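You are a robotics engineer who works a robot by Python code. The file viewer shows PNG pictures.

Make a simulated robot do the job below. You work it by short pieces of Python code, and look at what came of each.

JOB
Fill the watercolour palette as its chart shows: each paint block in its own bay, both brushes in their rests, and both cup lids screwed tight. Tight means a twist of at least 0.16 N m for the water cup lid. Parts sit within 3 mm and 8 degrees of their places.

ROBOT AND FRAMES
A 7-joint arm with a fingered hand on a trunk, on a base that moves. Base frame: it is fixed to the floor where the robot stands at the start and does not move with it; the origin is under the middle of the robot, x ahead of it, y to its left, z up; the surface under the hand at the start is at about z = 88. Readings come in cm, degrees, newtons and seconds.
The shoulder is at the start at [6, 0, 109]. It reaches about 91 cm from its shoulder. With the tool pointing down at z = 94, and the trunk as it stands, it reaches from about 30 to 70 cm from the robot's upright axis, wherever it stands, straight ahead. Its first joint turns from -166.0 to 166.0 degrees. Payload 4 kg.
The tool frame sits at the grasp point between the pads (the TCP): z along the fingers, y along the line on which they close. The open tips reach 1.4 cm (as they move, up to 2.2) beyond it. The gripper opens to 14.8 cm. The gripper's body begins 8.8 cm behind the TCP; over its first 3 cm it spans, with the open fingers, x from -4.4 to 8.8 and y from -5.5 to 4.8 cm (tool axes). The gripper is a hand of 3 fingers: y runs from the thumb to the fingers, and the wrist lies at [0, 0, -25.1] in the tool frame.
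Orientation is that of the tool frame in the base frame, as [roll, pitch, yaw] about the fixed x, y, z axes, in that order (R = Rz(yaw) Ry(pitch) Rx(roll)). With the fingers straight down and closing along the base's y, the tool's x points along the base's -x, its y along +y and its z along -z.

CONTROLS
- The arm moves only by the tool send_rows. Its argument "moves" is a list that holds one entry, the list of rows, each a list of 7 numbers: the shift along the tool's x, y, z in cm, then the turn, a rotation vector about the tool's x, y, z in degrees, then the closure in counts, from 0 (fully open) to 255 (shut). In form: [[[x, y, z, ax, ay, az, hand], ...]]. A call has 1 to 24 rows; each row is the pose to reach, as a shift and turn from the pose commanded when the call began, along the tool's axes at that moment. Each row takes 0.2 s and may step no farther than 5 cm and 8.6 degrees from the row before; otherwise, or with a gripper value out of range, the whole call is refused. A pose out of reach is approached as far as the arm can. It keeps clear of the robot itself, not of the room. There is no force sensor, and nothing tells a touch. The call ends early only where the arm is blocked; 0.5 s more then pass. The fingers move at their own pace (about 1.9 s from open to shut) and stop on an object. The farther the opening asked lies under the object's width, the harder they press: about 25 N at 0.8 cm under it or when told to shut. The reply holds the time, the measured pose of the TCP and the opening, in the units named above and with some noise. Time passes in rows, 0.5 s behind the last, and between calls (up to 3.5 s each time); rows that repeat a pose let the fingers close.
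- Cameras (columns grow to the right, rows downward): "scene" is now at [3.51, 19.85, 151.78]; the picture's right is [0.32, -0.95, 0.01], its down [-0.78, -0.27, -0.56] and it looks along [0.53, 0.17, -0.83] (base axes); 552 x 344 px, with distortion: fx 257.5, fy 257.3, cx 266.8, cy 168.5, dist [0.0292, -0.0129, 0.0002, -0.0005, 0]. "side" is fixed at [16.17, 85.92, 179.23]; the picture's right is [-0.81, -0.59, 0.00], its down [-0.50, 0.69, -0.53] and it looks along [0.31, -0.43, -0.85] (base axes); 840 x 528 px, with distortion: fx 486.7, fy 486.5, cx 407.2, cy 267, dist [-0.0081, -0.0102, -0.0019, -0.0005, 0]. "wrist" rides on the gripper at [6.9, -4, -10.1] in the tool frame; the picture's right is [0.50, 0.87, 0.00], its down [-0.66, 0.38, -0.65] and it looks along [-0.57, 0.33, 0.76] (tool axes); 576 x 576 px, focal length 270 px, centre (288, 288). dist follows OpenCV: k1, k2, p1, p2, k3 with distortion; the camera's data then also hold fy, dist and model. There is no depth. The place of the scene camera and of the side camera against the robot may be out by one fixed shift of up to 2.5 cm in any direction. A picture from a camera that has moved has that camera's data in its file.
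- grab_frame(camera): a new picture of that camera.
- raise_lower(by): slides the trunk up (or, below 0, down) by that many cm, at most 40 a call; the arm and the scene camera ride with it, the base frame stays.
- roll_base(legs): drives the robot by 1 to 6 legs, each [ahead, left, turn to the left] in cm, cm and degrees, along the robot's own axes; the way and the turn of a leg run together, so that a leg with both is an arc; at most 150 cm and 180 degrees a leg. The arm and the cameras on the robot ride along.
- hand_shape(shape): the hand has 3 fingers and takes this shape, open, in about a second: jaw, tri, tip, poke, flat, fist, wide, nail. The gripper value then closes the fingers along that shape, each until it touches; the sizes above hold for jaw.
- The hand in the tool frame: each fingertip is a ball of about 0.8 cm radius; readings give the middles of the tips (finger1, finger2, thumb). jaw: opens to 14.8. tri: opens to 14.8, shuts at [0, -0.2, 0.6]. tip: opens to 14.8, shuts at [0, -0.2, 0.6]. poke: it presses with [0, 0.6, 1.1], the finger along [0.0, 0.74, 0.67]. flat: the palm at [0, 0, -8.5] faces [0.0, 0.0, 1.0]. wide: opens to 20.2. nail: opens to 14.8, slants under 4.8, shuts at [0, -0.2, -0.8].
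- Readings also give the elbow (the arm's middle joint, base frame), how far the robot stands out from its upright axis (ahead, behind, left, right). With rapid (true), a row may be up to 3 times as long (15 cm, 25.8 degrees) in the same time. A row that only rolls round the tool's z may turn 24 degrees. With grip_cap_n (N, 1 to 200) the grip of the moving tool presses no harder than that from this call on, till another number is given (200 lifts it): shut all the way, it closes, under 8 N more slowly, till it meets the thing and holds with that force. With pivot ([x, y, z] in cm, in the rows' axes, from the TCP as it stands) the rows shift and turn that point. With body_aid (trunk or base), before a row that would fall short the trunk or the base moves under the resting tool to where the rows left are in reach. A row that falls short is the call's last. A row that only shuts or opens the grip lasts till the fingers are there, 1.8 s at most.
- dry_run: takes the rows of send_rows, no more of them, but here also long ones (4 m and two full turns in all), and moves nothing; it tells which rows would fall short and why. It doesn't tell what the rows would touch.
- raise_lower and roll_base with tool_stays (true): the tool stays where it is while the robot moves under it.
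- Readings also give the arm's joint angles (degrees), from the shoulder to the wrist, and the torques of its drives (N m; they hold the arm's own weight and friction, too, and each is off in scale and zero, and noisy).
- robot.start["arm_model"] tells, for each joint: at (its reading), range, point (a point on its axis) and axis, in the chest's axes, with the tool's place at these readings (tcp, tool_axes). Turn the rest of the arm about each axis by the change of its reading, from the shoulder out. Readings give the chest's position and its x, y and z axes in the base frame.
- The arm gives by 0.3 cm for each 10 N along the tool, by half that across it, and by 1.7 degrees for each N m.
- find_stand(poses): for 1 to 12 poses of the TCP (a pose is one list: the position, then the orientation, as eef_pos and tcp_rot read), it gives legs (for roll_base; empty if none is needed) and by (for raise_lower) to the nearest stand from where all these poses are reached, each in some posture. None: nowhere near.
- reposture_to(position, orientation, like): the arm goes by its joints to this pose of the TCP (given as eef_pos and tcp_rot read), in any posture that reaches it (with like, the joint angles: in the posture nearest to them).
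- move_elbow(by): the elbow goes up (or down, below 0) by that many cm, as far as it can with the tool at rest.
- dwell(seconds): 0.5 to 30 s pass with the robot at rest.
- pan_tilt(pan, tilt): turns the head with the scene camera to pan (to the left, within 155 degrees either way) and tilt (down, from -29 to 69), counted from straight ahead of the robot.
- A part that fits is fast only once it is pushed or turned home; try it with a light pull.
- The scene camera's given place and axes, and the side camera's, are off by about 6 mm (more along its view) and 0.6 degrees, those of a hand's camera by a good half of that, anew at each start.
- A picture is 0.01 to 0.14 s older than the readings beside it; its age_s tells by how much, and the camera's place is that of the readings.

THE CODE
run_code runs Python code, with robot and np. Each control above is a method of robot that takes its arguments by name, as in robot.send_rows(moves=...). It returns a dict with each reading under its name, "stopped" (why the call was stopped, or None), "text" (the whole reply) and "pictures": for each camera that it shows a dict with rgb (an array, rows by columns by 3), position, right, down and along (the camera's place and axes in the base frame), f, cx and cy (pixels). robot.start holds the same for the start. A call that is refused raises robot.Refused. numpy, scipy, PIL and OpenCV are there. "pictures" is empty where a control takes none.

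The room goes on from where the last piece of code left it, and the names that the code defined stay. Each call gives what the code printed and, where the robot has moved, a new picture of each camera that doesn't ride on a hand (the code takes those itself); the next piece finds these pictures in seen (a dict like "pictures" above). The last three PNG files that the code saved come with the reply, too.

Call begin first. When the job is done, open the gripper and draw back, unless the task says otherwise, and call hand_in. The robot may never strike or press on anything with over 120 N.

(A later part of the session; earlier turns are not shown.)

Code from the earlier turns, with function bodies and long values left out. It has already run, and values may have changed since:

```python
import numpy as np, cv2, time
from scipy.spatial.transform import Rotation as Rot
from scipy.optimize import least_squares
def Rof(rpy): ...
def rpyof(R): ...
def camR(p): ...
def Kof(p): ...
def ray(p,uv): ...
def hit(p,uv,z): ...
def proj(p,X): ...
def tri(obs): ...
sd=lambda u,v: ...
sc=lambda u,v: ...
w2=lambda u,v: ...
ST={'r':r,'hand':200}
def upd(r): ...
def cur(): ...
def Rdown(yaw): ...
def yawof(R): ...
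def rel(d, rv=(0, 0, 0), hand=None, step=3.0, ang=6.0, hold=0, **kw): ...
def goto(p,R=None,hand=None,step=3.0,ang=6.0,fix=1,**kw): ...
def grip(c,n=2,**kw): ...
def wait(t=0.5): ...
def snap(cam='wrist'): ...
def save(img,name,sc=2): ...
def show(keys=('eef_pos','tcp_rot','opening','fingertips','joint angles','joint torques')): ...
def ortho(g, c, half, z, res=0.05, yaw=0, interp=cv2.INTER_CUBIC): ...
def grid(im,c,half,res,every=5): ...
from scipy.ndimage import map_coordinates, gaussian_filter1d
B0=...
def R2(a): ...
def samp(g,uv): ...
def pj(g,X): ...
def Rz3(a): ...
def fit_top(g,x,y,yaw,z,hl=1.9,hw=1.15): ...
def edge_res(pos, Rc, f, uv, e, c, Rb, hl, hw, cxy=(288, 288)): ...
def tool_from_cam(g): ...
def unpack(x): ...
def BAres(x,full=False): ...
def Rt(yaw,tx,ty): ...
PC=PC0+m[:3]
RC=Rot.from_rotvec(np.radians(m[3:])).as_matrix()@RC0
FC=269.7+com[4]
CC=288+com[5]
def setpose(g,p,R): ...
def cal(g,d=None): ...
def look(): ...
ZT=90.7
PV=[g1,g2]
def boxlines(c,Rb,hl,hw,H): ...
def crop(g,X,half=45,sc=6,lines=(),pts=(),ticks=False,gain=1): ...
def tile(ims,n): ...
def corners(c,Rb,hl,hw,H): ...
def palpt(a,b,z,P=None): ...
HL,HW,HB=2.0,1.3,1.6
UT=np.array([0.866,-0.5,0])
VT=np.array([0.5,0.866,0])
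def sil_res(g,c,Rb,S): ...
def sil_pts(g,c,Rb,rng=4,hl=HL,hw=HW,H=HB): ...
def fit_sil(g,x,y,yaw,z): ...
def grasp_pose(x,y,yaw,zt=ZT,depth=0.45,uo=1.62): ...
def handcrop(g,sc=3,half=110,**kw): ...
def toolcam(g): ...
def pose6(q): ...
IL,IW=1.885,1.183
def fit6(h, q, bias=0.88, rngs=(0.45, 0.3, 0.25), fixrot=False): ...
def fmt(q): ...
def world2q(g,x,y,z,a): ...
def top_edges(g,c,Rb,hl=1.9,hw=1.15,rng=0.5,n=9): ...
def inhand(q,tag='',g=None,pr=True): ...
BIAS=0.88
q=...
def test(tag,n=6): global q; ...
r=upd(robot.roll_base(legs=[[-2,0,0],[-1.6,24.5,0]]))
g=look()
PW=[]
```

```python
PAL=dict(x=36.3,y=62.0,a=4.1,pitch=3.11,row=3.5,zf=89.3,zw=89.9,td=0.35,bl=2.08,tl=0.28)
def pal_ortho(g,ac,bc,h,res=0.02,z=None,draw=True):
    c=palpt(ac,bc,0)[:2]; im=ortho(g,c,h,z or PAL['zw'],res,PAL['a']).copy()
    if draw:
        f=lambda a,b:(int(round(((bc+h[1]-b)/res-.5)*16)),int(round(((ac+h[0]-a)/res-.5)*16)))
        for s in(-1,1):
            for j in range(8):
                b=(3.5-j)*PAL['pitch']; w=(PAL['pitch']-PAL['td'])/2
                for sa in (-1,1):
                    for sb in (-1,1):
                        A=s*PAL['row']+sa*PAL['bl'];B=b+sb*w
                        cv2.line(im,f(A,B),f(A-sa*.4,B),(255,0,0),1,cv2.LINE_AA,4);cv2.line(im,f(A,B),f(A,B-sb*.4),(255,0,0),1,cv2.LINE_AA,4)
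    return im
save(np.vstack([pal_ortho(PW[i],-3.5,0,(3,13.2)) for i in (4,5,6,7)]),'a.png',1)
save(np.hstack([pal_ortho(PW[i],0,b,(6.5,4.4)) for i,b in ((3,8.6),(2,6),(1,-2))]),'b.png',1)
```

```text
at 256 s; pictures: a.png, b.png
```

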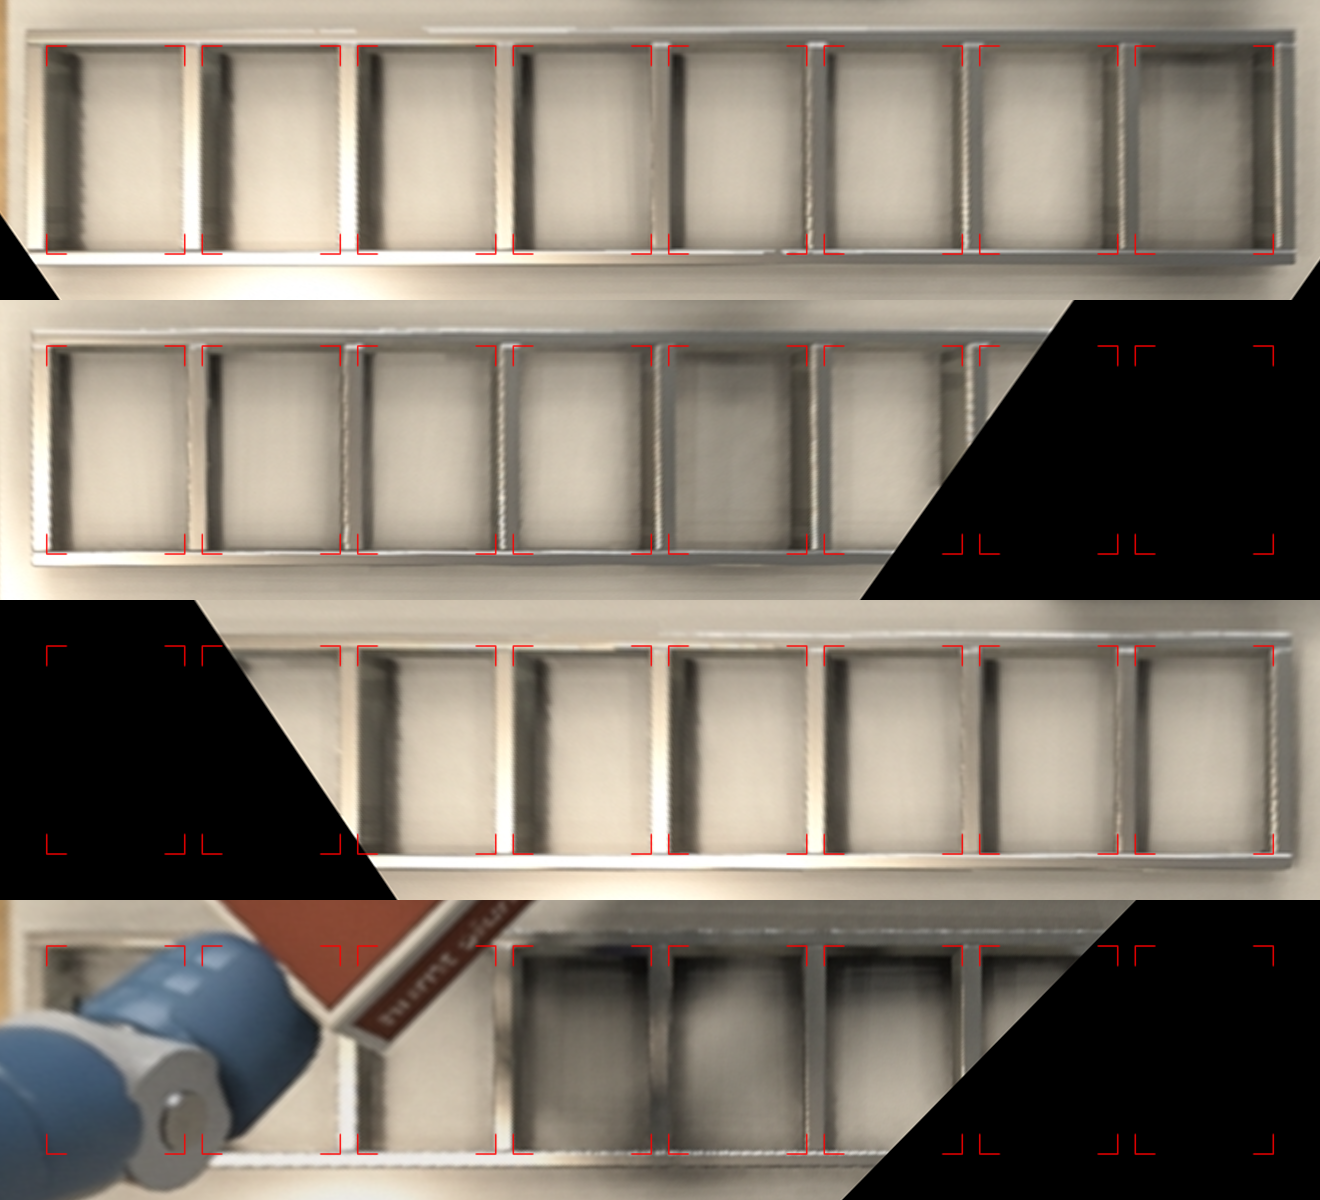

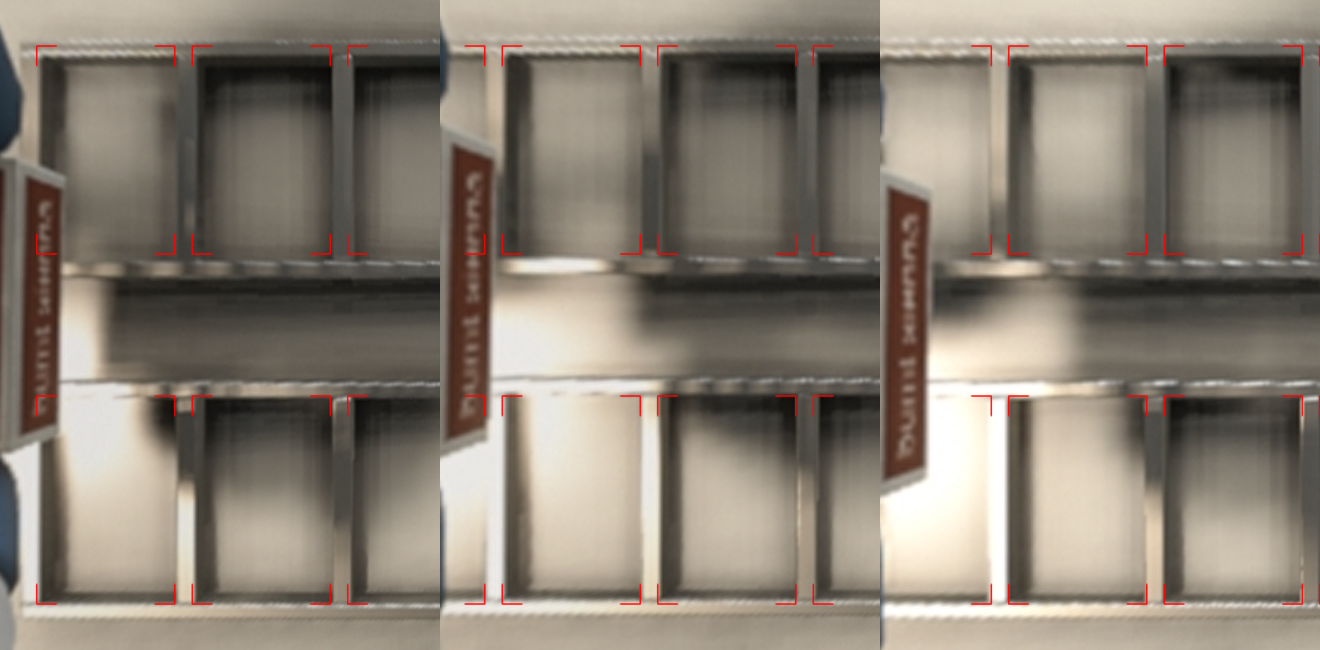

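```python
def mk_mask(polys,dil=5):
    M=np.zeros((576,576),np.uint8)
    for P in polys: cv2.fillPoly(M,[np.round(np.array(P)/2).astype(np.int32)],1)
    return cv2.dilate(M,np.ones((2*dil+1,2*dil+1),np.uint8))
LF=[(478,440),(420,436),(360,470),(350,495),(255,515),(190,505),(105,540),(90,600),(0,1030),(0,1152),(300,1152),(290,980),(270,630),(400,585),(440,540),(490,520)]
RF=[(670,445),(790,440),(830,450),(835,475),(920,510),(1000,515),(1030,560),(1040,620),(1152,1050),(1152,1152),(865,1152),(865,620),(770,560),(740,540),(668,520)]
MHOLD=mk_mask([LF,RF,[(478,405),(682,405),(682,552),(478,552)],[(540,590),(620,590),(635,1152),(525,1152)],[(0,1040),(1152,1040),(1152,1152),(0,1152)]])
LF2=[(460,440),(420,415),(360,425),(305,455),(200,505),(120,495),(35,540),(25,600),(0,800),(0,1152),(300,1152),(290,980),(230,630),(380,575),(460,500)]
RF2=[(695,445),(730,415),(850,415),(885,450),(970,500),(1070,510),(1100,560),(1100,620),(1152,800),(1152,1152),(865,1152),(895,620),(800,540),(700,515)]
MOPEN=mk_mask([LF2,RF2,[(540,620),(620,620),(635,1152),(525,1152)],[(0,1040),(1152,1040),(1152,1152),(0,1152)]],7)
PAL.update(row=3.41,x=36.22,bl=2.06,td=0.36,tl=0.28,pitch=3.11)
PLACED={}   # name -> (x,y,yaw,ztop)
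def palpts(A,B,z,P):
    cs,sn=np.cos(np.radians(P['a'])),np.sin(np.radians(P['a'])); A,B=np.broadcast_arrays(A,B)
    return np.stack([P['x']+cs*A-sn*B,P['y']+sn*A+cs*B,np.full(A.shape,z)],-1)
def wall_segs(P):
    # each: (kind, fixed coordinate, from, to)
    S=[]
    for s in(-1,1):
        for j in range(9):
            for sd_ in(-1,1):
                for h in (-1,1): S.append((0,(4-j)*P['pitch']+sd_*P['td']/2,s*P['row']+h*0.15,s*P['row']+h*1.7))
        for j in range(8):
            b=(3.5-j)*P['pitch']
            for e in(-1,1):
                for o_ in (0,1): S.append((1,s*P['row']+e*(P['bl']+o_*P['tl']),b-1.05,b+1.05))
    return np.array(S)
def occ_mask(g,M):
    M=M.copy()
    for k,(x,y,a,z) in PLACED.items():
        X=np.array(corners(np.array([x,y,z]),Rz3(a),HL+.03,HW+.03,0.9)); 
        if ((X-g['position'])@g['along']).min()<1: continue
        cv2.fillConvexPoly(M,cv2.convexHull(np.round(pj(g,X)).astype(np.int32)),1)
    return M
def wall_obs(g,P,M,win=0.12):
    S=wall_segs(P); ts=np.arange(-win-.1,win+.1001,0.01); al=np.linspace(0,1,12); out=[]; M=occ_mask(g,M)
    for i,(k,c,f0,f1) in enumerate(S):
        F=(f0+(f1-f0)*al)[:,None]; T=(c+ts)[None,:]
        X=palpts(F,T,P['zw'],P) if k==0 else palpts(T,F,P['zw'],P)
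        dep=(X-g['position'])@g['along']
        if dep.min()<3: continue
        uv=pj(g,X); ui=np.round(uv).astype(int)
        if ui.min()<2 or ui.max()>573: continue
        mid=ui[:,8:-8]
        if M[mid[...,1],mid[...,0]].any(): continue
        pxs=np.linalg.norm(uv[6,-1]-uv[6,0])/(ts[-1]-ts[0])
        if pxs<9: continue
        pr=np.log(samp(g,uv).mean(-1)+20).mean(0); d=np.abs(gaussian_filter1d(pr,1.5,order=1))*100/pxs
        pk=[j for j in range(10,len(d)-10) if d[j]>=d[j-1] and d[j]>d[j+1] and d[j]>0.025]
        if not pk: continue
        j=max(pk,key=lambda j:d[j]*np.exp(-(ts[j]/win)**2)); j2=0.5*(d[j-1]-d[j+1])/(d[j-1]-2*d[j]+d[j+1]); t=ts[j]+j2*0.01
        fm=(f0+f1)/2; X=palpts(fm,c+t,P['zw'],P) if k==0 else palpts(c+t,fm,P['zw'],P)
        out.append((i,*pj(g,X),min(1,np.sqrt(d[j]/0.12))*min(1,pxs/18)))
    return np.array(out).reshape(-1,4)
def wall_res(pos,Rc,O,P,S=None):
    S=wall_segs(P) if S is None else S
    d=np.c_[(O[:,1:3]-CC)/FC,np.ones(len(O))]@Rc.T; X=pos+d*((P['zw']-pos[2])/d[:,2])[:,None]
    L=(X[:,:2]-[P['x'],P['y']])@R2(P['a']); s=S[O[:,0].astype(int)]
    return np.where(s[:,0]==0,L[:,1],L[:,0])-s[:,1]
def camof(g,d):
    p,R=g['raw']; p=p+d[:3]; R=Rot.from_rotvec(np.radians(d[3:])).as_matrix()@R
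    return p+R@PC,R@RC
keys=['x','y','a','pitch','row','zw','td','bl','tl']
DW=np.zeros((len(PW),6))
for win in (0.15,0.12,0.08,0.07):
    OO=[wall_obs(cal(g,DW[i]),PAL,MHOLD,win) for i,g in enumerate(PW)]
    def res(x):
        P=dict(PAL);P.update(zip(keys,x[:9])); Dd=x[9:].reshape(-1,6); S=wall_segs(P)
        return np.r_[np.concatenate([wall_res(*camof(g,Dd[i]),OO[i],P,S)*OO[i][:,3]/0.025 for i,g in enumerate(PW)]),(Dd/[.06,.06,.06,.08,.08,.08]).ravel()]
    o=least_squares(res,np.r_[[PAL[k] for k in keys],DW.ravel()],loss='soft_l1'); PAL.update(zip(keys,o.x[:9])); DW=o.x[9:].reshape(-1,6)
    print({k:round(float(v),3) for k,v in PAL.items()},[len(a) for a in OO],np.median(abs(o.fun))*.025)
print(DW)
for i,g in enumerate(PW): cal(g,DW[i])
save(np.vstack([pal_ortho(PW[i],-3.4,0,(3,13.2)) for i in (4,5,6,8)]),'a.png',1)
save(np.hstack([pal_ortho(PW[i],0,b,(6.5,3.3),0.015) for i,b in ((3,7),(2,4.6),(1,-3))]),'b.png',1)
```

```text
{'x': 36.213, 'y': 61.959, 'a': 4.074, 'pitch': 3.093, 'row': 3.385, 'zf': 89.3, 'zw': 89.993, 'td': 0.391, 'bl': 2.053, 'tl': 0.265} [39, 46, 36, 27, 83, 64, 61, 50, 51] 0.013580748431989479
{'x': 36.216, 'y': 61.959, 'a': 4.069, 'pitch': 3.094, 'row': 3.383, 'zf': 89.3, 'zw': 89.992, 'td': 0.394, 'bl': 2.054, 'tl': 0.262} [40, 46, 38, 27, 82, 64, 62, 50, 51] 0.01294147586554263
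{'x': 36.216, 'y': 61.96, 'a': 4.07, 'pitch': 3.095, 'row': 3.383, 'zf': 89.3, 'zw': 89.989, 'td': 0.395, 'bl': 2.055, 'tl': 0.261} [40, 46, 38, 27, 82, 62, 62, 49, 52] 0.012622660179465672
{'x': 36.217, 'y': 61.96, 'a': 4.072, 'pitch': 3.095, 'row': 3.382, 'zf': 89.3, 'zw': 89.99, 'td': 0.395, 'bl': 2.053, 'tl': 0.262} [40, 46, 38, 27, 82, 62, 62, 49, 51] 0.012454850474028516
[[-0.058 -0.002 -0.016 -0.033 -0.004  0.016]
 [ 0.002 -0.012 -0.002 -0.02  -0.001  0.03 ]
 [-0.036  0.008  0.006  0.014  0.045  0.01 ]
 [ 0.015  0.021  0.006  0.007 -0.002  0.003]
 [ 0.004 -0.031 -0.036  0.012 -0.    -0.136]
 [ 0.017  0.001 -0.005  0.058  0.036 -0.091]
 [ 0.08   0.007  0.071 -0.022 -0.028 -0.006]
 [ 0.034 -0.035 -0.01   0.033  0.013  0.018]
 [-0.063  0.046  0.005  0.07   0.013  0.088]]
at 256 s; pictures: a.png, b.png
```

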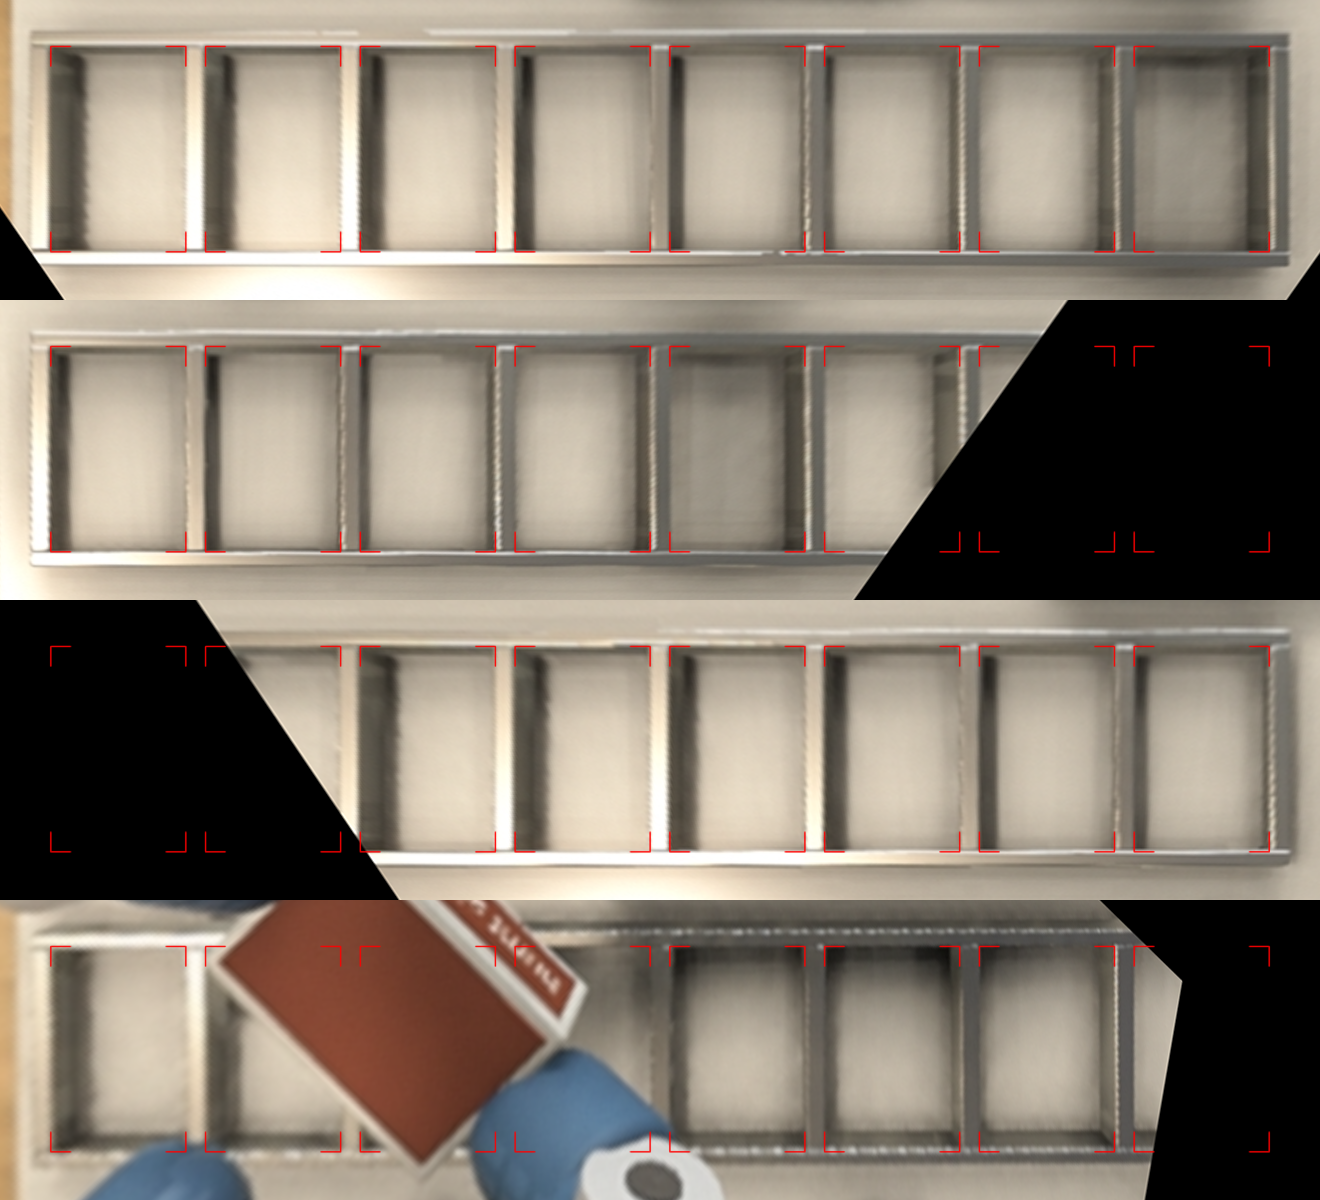

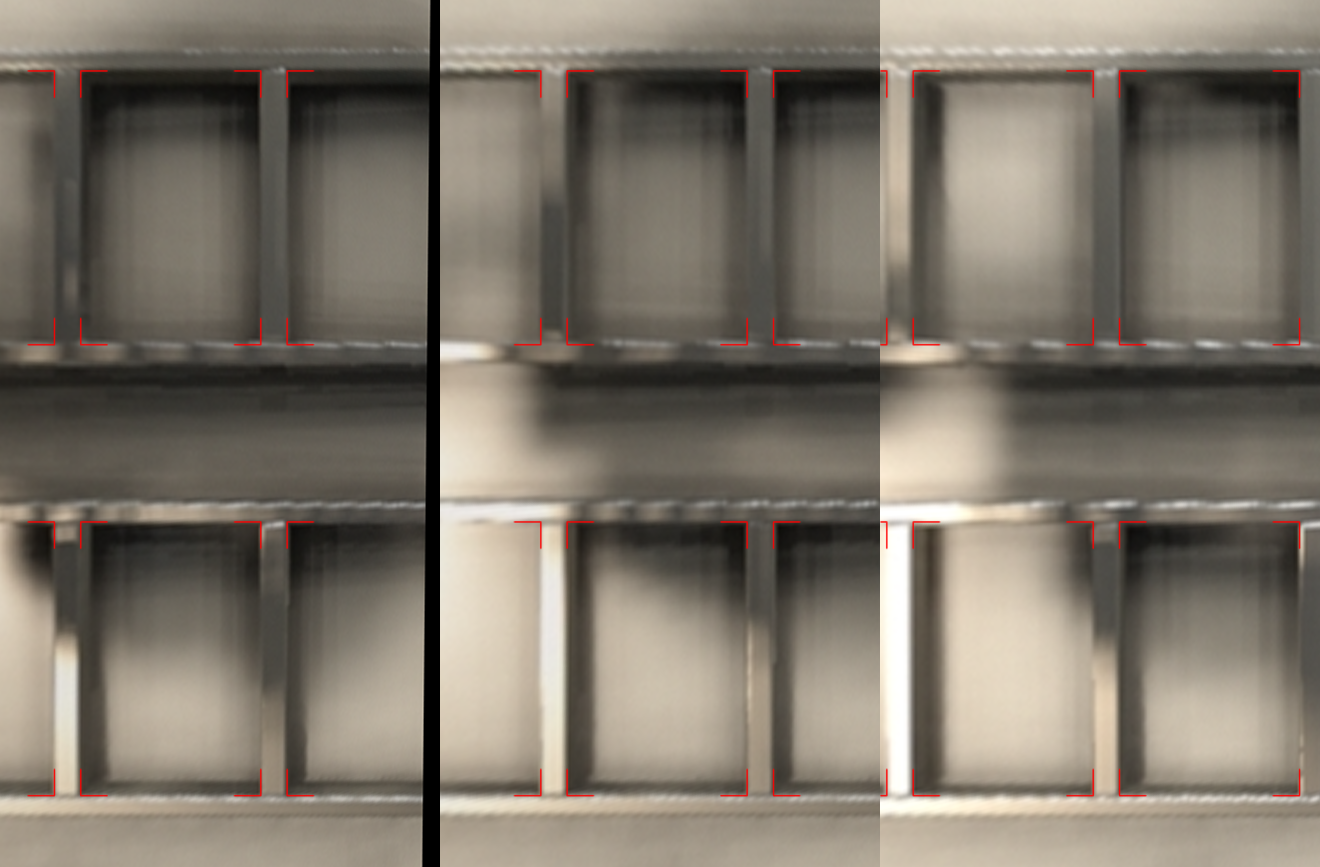

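```python
def topal(X):
    X=np.array(X,float); return np.concatenate([(X[...,:2]-[PAL['x'],PAL['y']])@R2(PAL['a']),X[...,2:]],-1)
gs=[PV[2],PV[3],PV[4],PV[5],PW[0],PW[6]]
save(tile([crop(g,palpt(-8.5,-11.5,90),72,3,ticks=True) for g in gs],3),'a.png',1)
gs2=[PV[4],PW[1],PW[2],PW[3],PW[8],PV[5]]
save(tile([crop(g,palpt(-8.5,8,90),72,3,ticks=True) for g in gs2],3),'b.png',1)
```

```text
at 256 s; pictures: a.png, b.png
```

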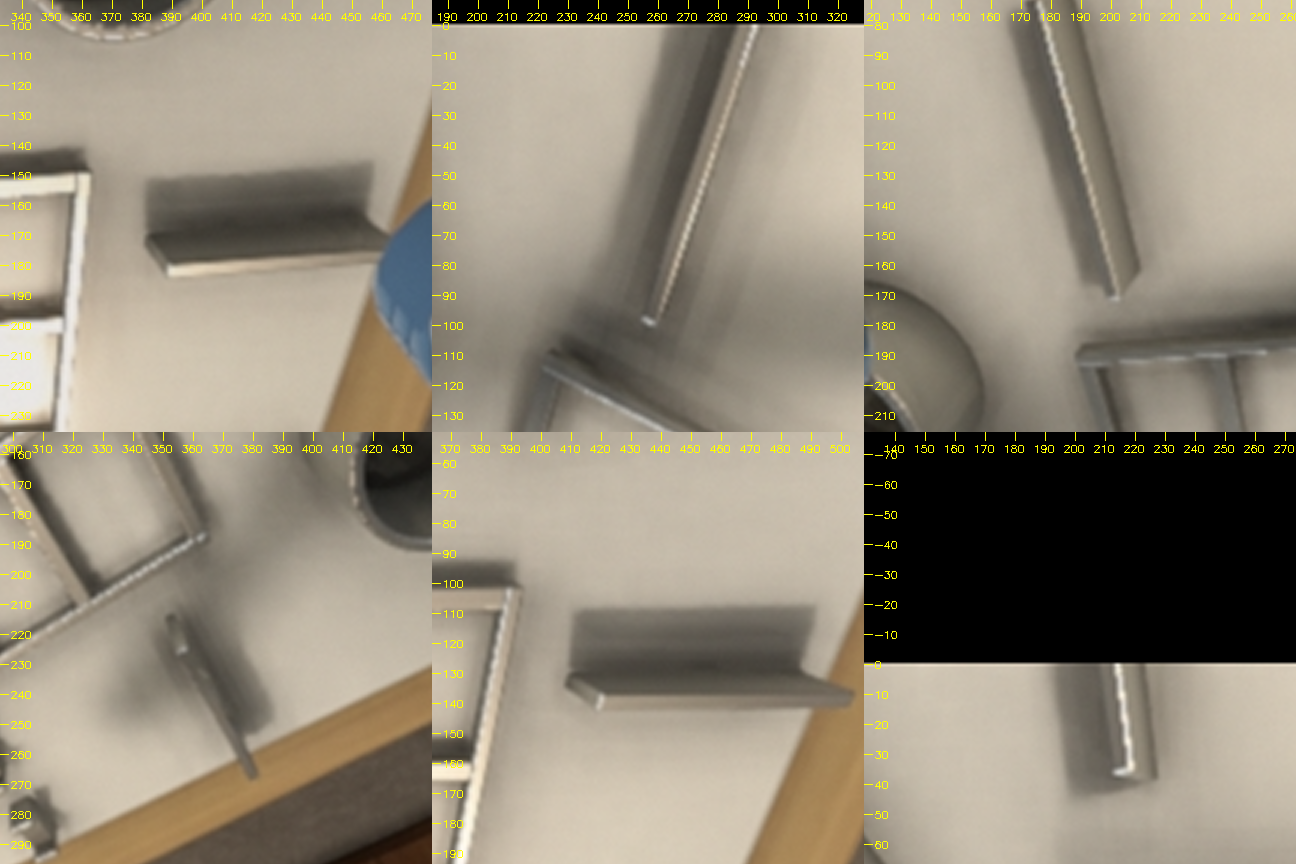

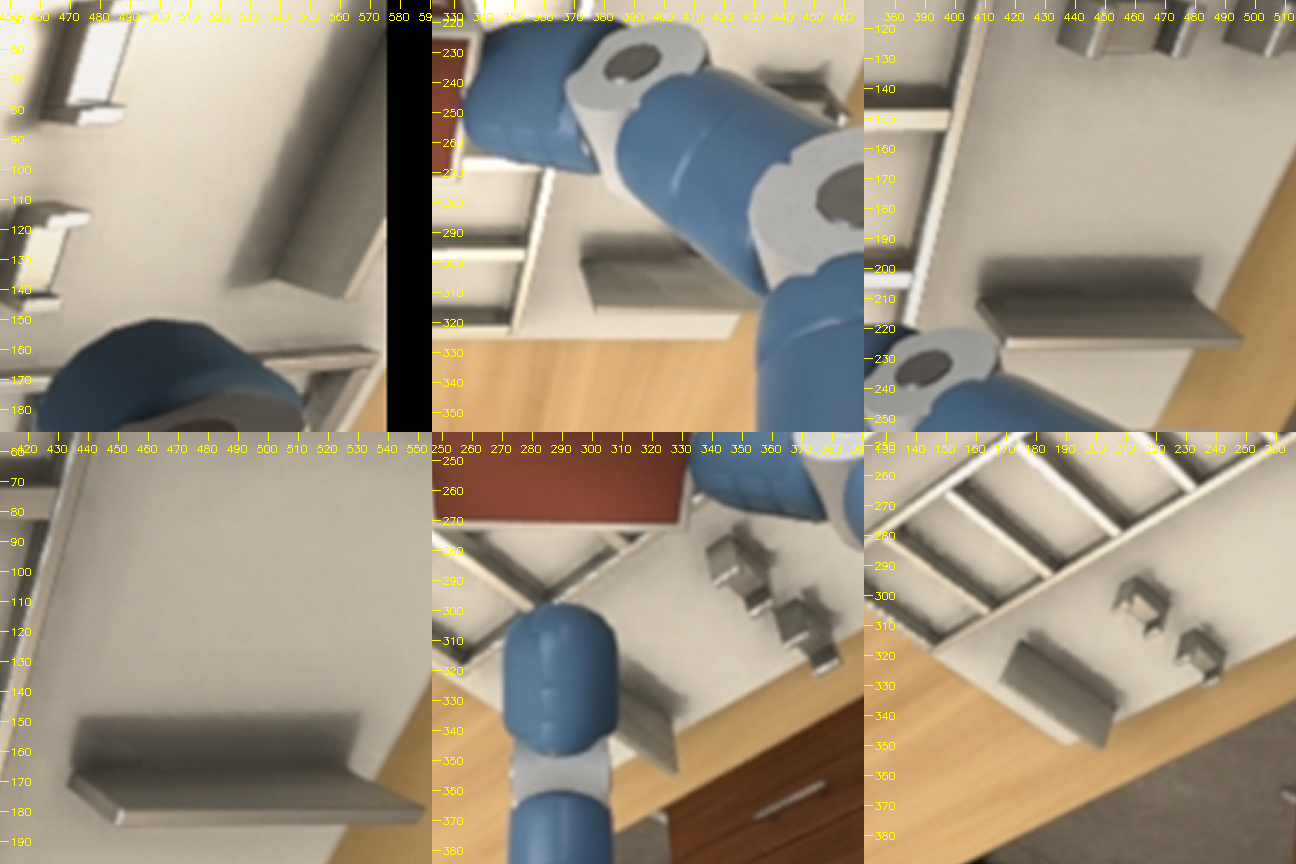

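```python
def T(*obs):
    X,e=tri(obs); print(topal(X).round(2),[a.tolist() for a in e]); return topal(X)
print('right plate top, inner end'); T((PV[2],(389.5,181.5)),(PV[3],(257,98.5)),(PV[4],(201.5,170)),(PV[5],(356,225)),(PW[0],(419.5,139.5)),(PW[6],(216,36)))
print('right plate top, outer end'); T((PV[5],(380,267)),(PW[0],(504,138)),(PV[4],(174,73)))
print('right plate bottom'); T((PV[2],(382,170)),(PW[0],(408.5,131)))
print('left plate top inner'); T((PW[1],(377,315.5)),(PW[2],(417.5,225)),(PW[3],(450,182)),(PV[5],(167.5,329)),(PV[4],(563,142)))
print('left plate top outer'); T((PW[2],(495.5,224.5)),(PW[3],(551.5,179)),(PW[8],(328,353)),(PV[5],(202,350)))
print('left plate bottom'); T((PW[1],(373.5,299)),(PW[2],(407.5,209.5)),(PW[3],(433.5,167)),(PV[5],(174.5,315)),(PV[4],(538,136)))
# finger joints: the side discs of thumb and finger 1 in the tool frame (finger planes are radial)
h=toolcam(PW[3])
for nm,uv,ang,off in [('f1 DIP',(80+930/3,700/3),30,-1),('f1 PIP',(80+1165/3,833/3),30,-1)]:
    d=ray(h,uv)[0]; n=np.array([-np.sin(np.radians(ang)),np.cos(np.radians(ang)),0])
    for w in (0.7,0.8,0.9):
        t=(off*w-h['position']@n)/(d@n); X=h['position']+t*d; print(nm,w,'r',round(X@[np.cos(np.radians(ang)),np.sin(np.radians(ang)),0],2),'z',round(X[2],2))
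c=(36.5,45);hh=(9,4.5)
for z in (92.5,93,93.5):
    save(np.hstack([grid(ortho(g,c,hh,z,0.03),c,hh,0.03,1) for g in (PV[0],PV[1],PV[2],PV[5])]),'z%g.png'%z,1)
```

```text
right plate top, inner end
[ -7.26 -10.88  91.22] [[-0.4, 1.1], [0.2, 0.4], [-0.7, 0.2], [0.6, -1.0], [0.0, -0.2], [0.6, -2.2]]
right plate top, outer end
[-11.94 -10.88  91.3 ] [[0.5, 0.0], [-1.2, 0.8], [-0.3, -0.4]]
right plate bottom
[ -7.45 -10.83  88.77] [[0.1, 0.0], [-0.1, -0.1]]
left plate top inner
[-7.23 10.12 91.32] [[0.6, 0.6], [0.2, 0.4], [0.3, 0.6], [0.6, -1.0], [-0.4, 1.0]]
left plate top outer
[-11.95  10.03  91.22] [[-0.6, -1.5], [-1.5, 0.4], [-0.3, 1.2], [0.4, 0.2]]
left plate bottom
[-7.22  9.97 89.49] [[-1.1, 0.2], [0.7, 0.7], [1.9, 0.3], [0.3, -0.6], [-0.8, 0.4]]
f1 DIP 0.7 r 4.56 z -0.89
f1 DIP 0.8 r 4.55 z -1.03
f1 DIP 0.9 r 4.54 z -1.17
f1 PIP 0.7 r 5.65 z -4.09
f1 PIP 0.8 r 5.62 z -4.18
f1 PIP 0.9 r 5.59 z -4.27
at 256 s; pictures: z92.5.png, z93.png, z93.5.png
```

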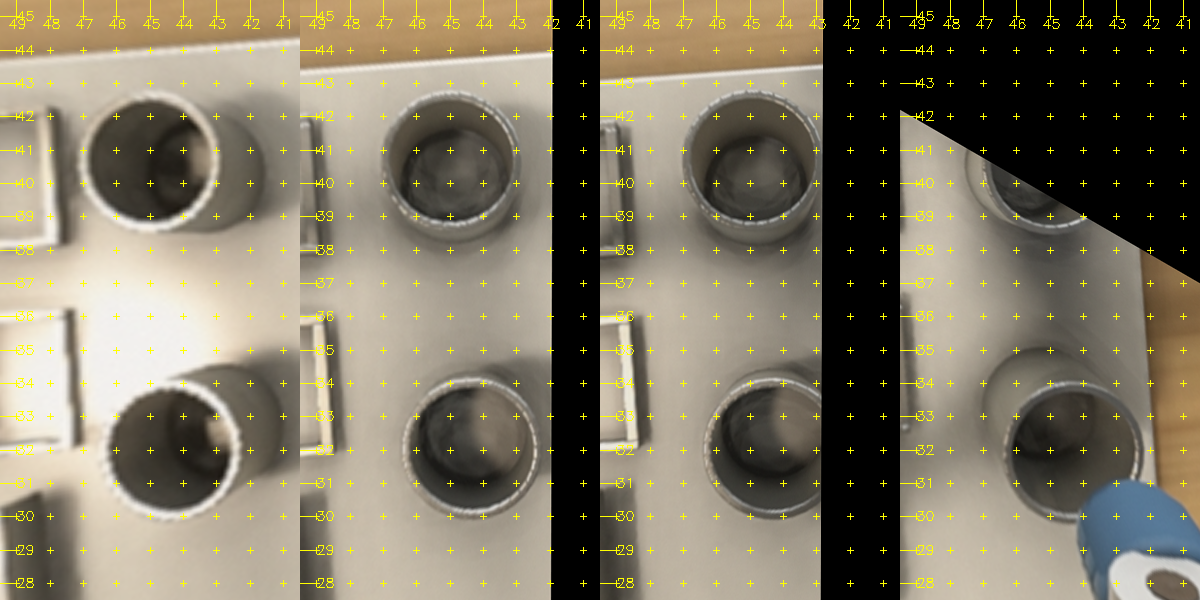

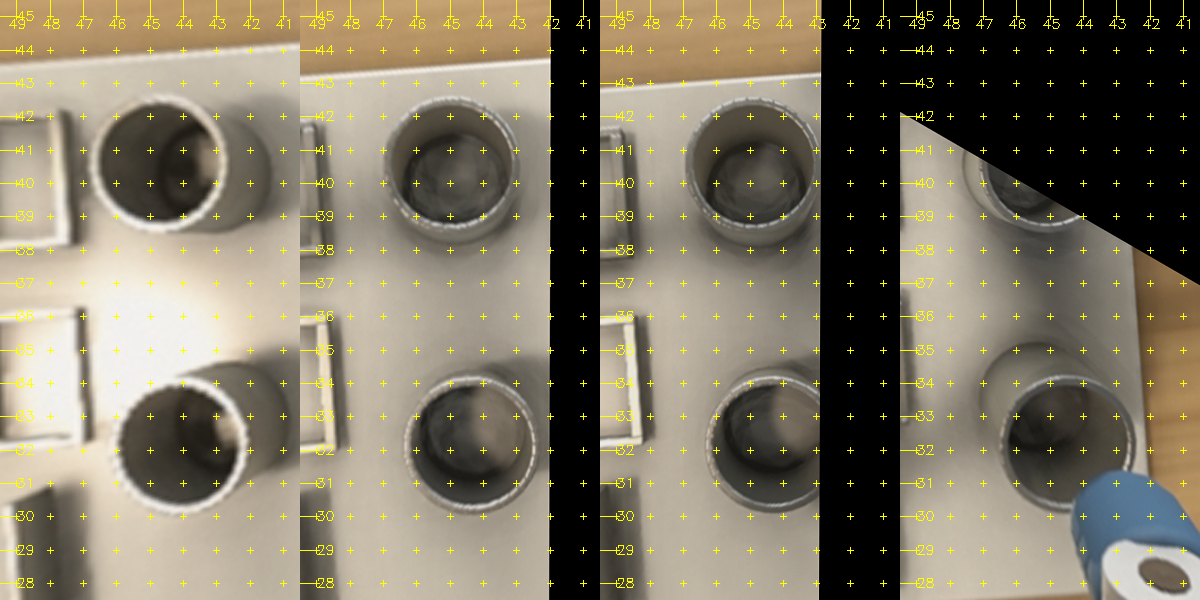

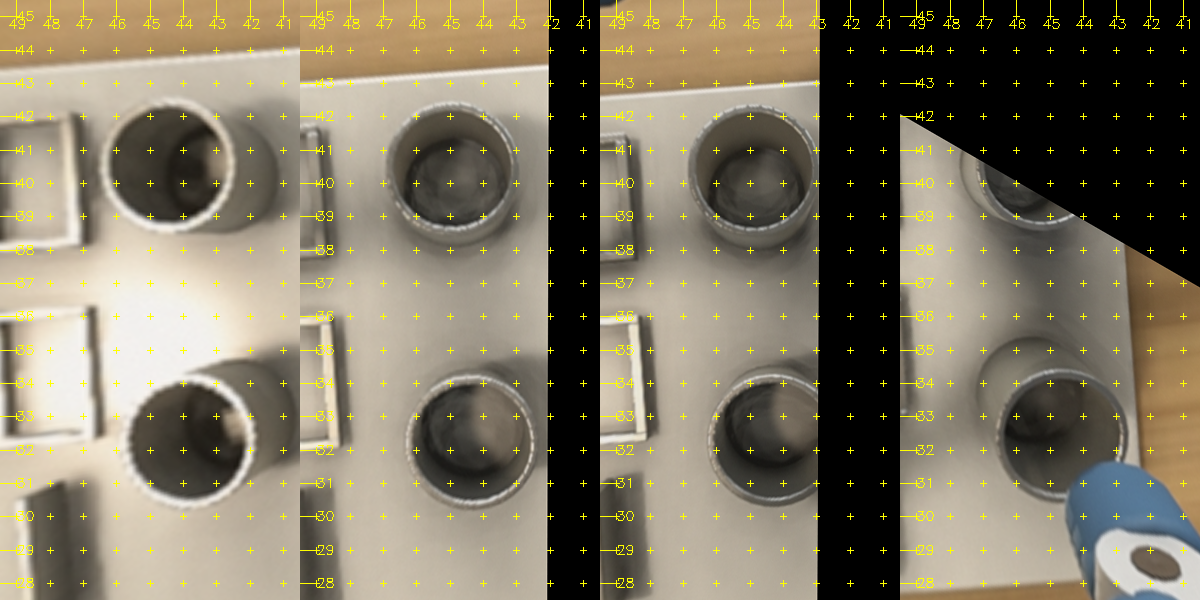

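```python
def localise(g,M,land=True,pr=False):
    d=np.zeros(6); cal(g,d); S=wall_segs(PAL)
    for win in (0.16,0.1,0.07):
        O=wall_obs(g,PAL,M,win); LM=[]
        if land:
            for k,(x,y,a,z) in PLACED.items():
                if k=='white': continue
                c=np.array([x,y,z]); dep=(c-g['position'])@g['along']
                if dep<4 or dep>22: continue
                E,col=top_edges(g,c,Rz3(a),IL-.04,IW-.04,0.25+win,n=7)
                E=[(e,uv) for e,uv in E if not M[int(uv[1]),int(uv[0])]]
                if len(E)>=8: LM.append((c,Rz3(a),np.array([e for e,_ in E]),np.array([u for _,u in E])))
        def res(d):
            pos,Rc=camof(g,d); r=[wall_res(pos,Rc,O,PAL,S)*O[:,3]/0.025] if len(O) else []
            for c,Rb,e,uv in LM: r.append((edge_res(pos,Rc,FC,uv,e,c,Rb,IL,IW,(CC,CC))-BIAS)/0.9)
            return np.concatenate(r+[d/[.06,.06,.06,.08,.08,.08]])
        o=least_squares(res,d,loss='soft_l1'); d=o.x; cal(g,d)
    sd_=np.sqrt(np.diag(np.linalg.inv(o.jac.T@o.jac)))
    g['loc']=dict(d=d,n=len(O),lm=len(LM),sd=sd_)
    if pr: print('  loc',d,len(O),len(LM),sd_[:3])
    return g
goto((32.8,60,95),Rdown(64))
g=localise(look(),MHOLD,pr=True); p0=g['tp']
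for d in ([0,0,0],[.05,0,0],[.05,0,0],[0,.05,0],[0,.05,0],[-.03,0,0],[0,-.03,0],[0,0,.1],[0,0,.6],[0,0,.6],[0,0,0]):
    rel(d); g=localise(look(),MHOLD); print(d,g['tR'].T@(g['tp']-p0),g['loc']['d'][:3],round(yawof(g['tR']),2)); p0=g['tp']
goto((34,58,100)); 
p,R=grasp_pose(50,40.5,-30,zt=88.8+1.62,depth=0.25)
goto(p+[0,0,8],R); g=look(); q,g=inhand(q,'',g); save(g['rgb'],'a.png')
```

```text
loc [ 0.024 -0.034 -0.014  0.033  0.04  -0.009] 51 0 [0.012 0.011 0.02 ]
[0, 0, 0] [-0.002 -0.001 -0.   ] [ 0.02  -0.033 -0.013] 63.87
[0.05, 0, 0] [-0.     0.001  0.   ] [ 0.024 -0.032 -0.014] 63.87
[0.05, 0, 0] [0.056 0.018 0.024] [ 0.023 -0.035 -0.028] 63.88
[0, 0.05, 0] [0.001 0.002 0.002] [ 0.021 -0.035 -0.025] 63.89
[0, 0.05, 0] [0.   0.09 0.01] [0.026 0.038 0.064] 63.92
[-0.03, 0, 0] [ 0.001  0.001 -0.008] [0.025 0.038 0.072] 63.92
[0, -0.03, 0] [-0.002 -0.001  0.008] [0.026 0.039 0.064] 63.92
[0, 0, 0.1] [0.043 0.019 0.107] [-0.018 -0.018 -0.01 ] 63.91
[0, 0, 0.6] [-0.084 -0.038  0.599] [ 0.023  0.021 -0.045] 63.93
[0, 0, 0.6] [ 0.015 -0.051  0.627] [-0.06   0.025 -0.015] 63.97
[0, 0, 0] [ 0.002  0.001 -0.002] [-0.057  0.024 -0.013] 63.96
 u 1.405 v -0.020 z 0.376 | roll -0.9 pitch 0.1 yaw -1.2 [11 19 10 19] 0.087 4.33 [2.97 2.58 2.97]
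at 275 s; pictures: scene, side, a.png
```

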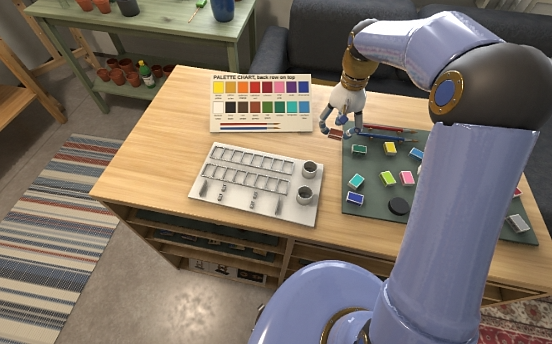

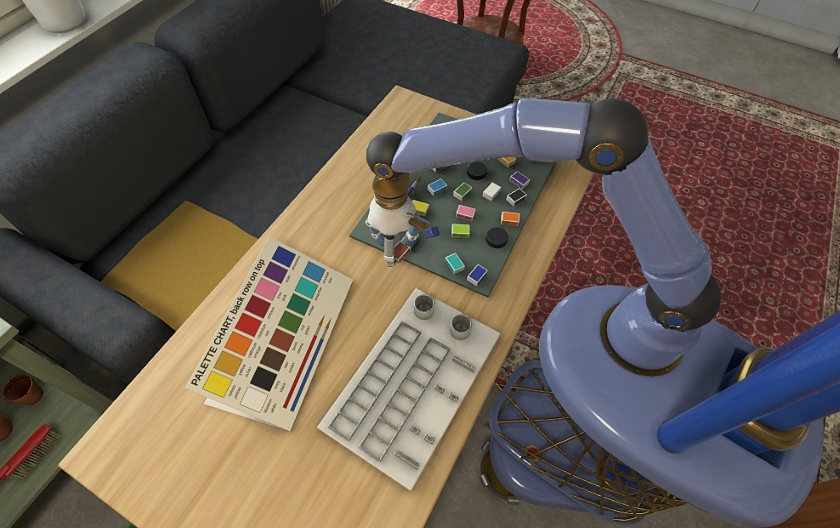

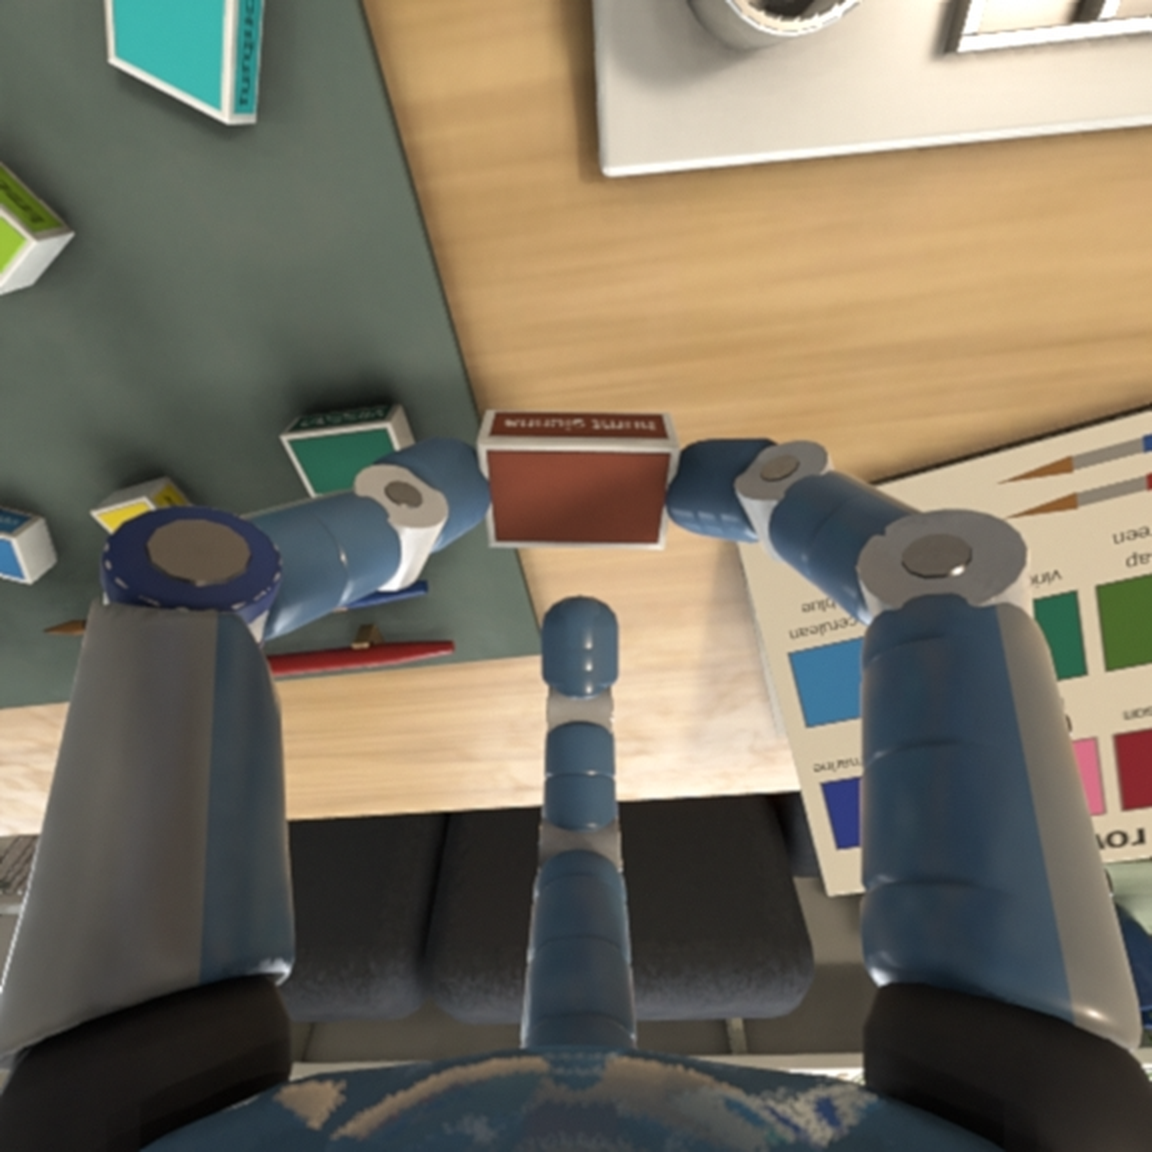

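```python
goto(p+[0,0,1.5],R,fix=0); goto(p+[0,0,0.1],R,step=0.5,fix=0); q,g=inhand(q,'low'); show(('eef_pos',))
grip(160); rel([0,0,-2.5],step=1,hand=152); g=look(); f=fit_top(g,50.2,40.5,90,90.35); print(f['q'])
qq,g=inhand(world2q(g,*f['q'][:2],90.35,f['q'][2]),'parked',g); X=g['tp']+g['tR']@qq[:3]; print(X)
B0['sienna']=(X[0],X[1],f['q'][2]); ZTOP={k:ZT for k in B0}; ZTOP['sienna']=X[2]
rel([0,0,-5])
x,y,a=B0['cerulean']; p,R=grasp_pose(x,y,a+60-180)
goto(p+[0,0,7],Rdown(-30)); g=look(); show(); save(g['rgb'],'a.png')
c=(58,20);hh=(10,17)
save(grid(ortho(g,c,hh,90.3,0.03),c,hh,0.03,2),'b.png',1)
```

```text
low u 1.405 v -0.019 z 0.377 | roll -0.7 pitch 0.1 yaw -1.2 [11 19 10 19] 0.055 4.33 [2.97 2.58 2.97]
{'eef_pos': [51.61, 40.65, 90.97]}
[49.787 40.61  89.258  1.757  1.089]
parked u 1.758 v -0.063 z 3.570 | roll -0.7 pitch -0.2 yaw -0.6 [15 19 15 19] 0.037 5.84 [3.81 3.67 3.75]
[50.058 40.605 89.765]
{'eef_pos': [58.88, 14.88, 97.71], 'tcp_rot': [-179.9, -0.1, 150.0], 'opening': 5.89, 'fingertips': [[3.35, 1.81, 0.66], [-3.19, 1.82, 0.59], [-0.09, -3.75, 0.61]], 'joint angles': [16.7, 46.3, 10.8, 64.1, -7.6, 70.9, -67.0], 'joint torques': [-0.29, -19.22, 0.02, -6.79, -0.01, -0.02, 0.02]}
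at 286 s; pictures: scene, side, a.png, b.png
```

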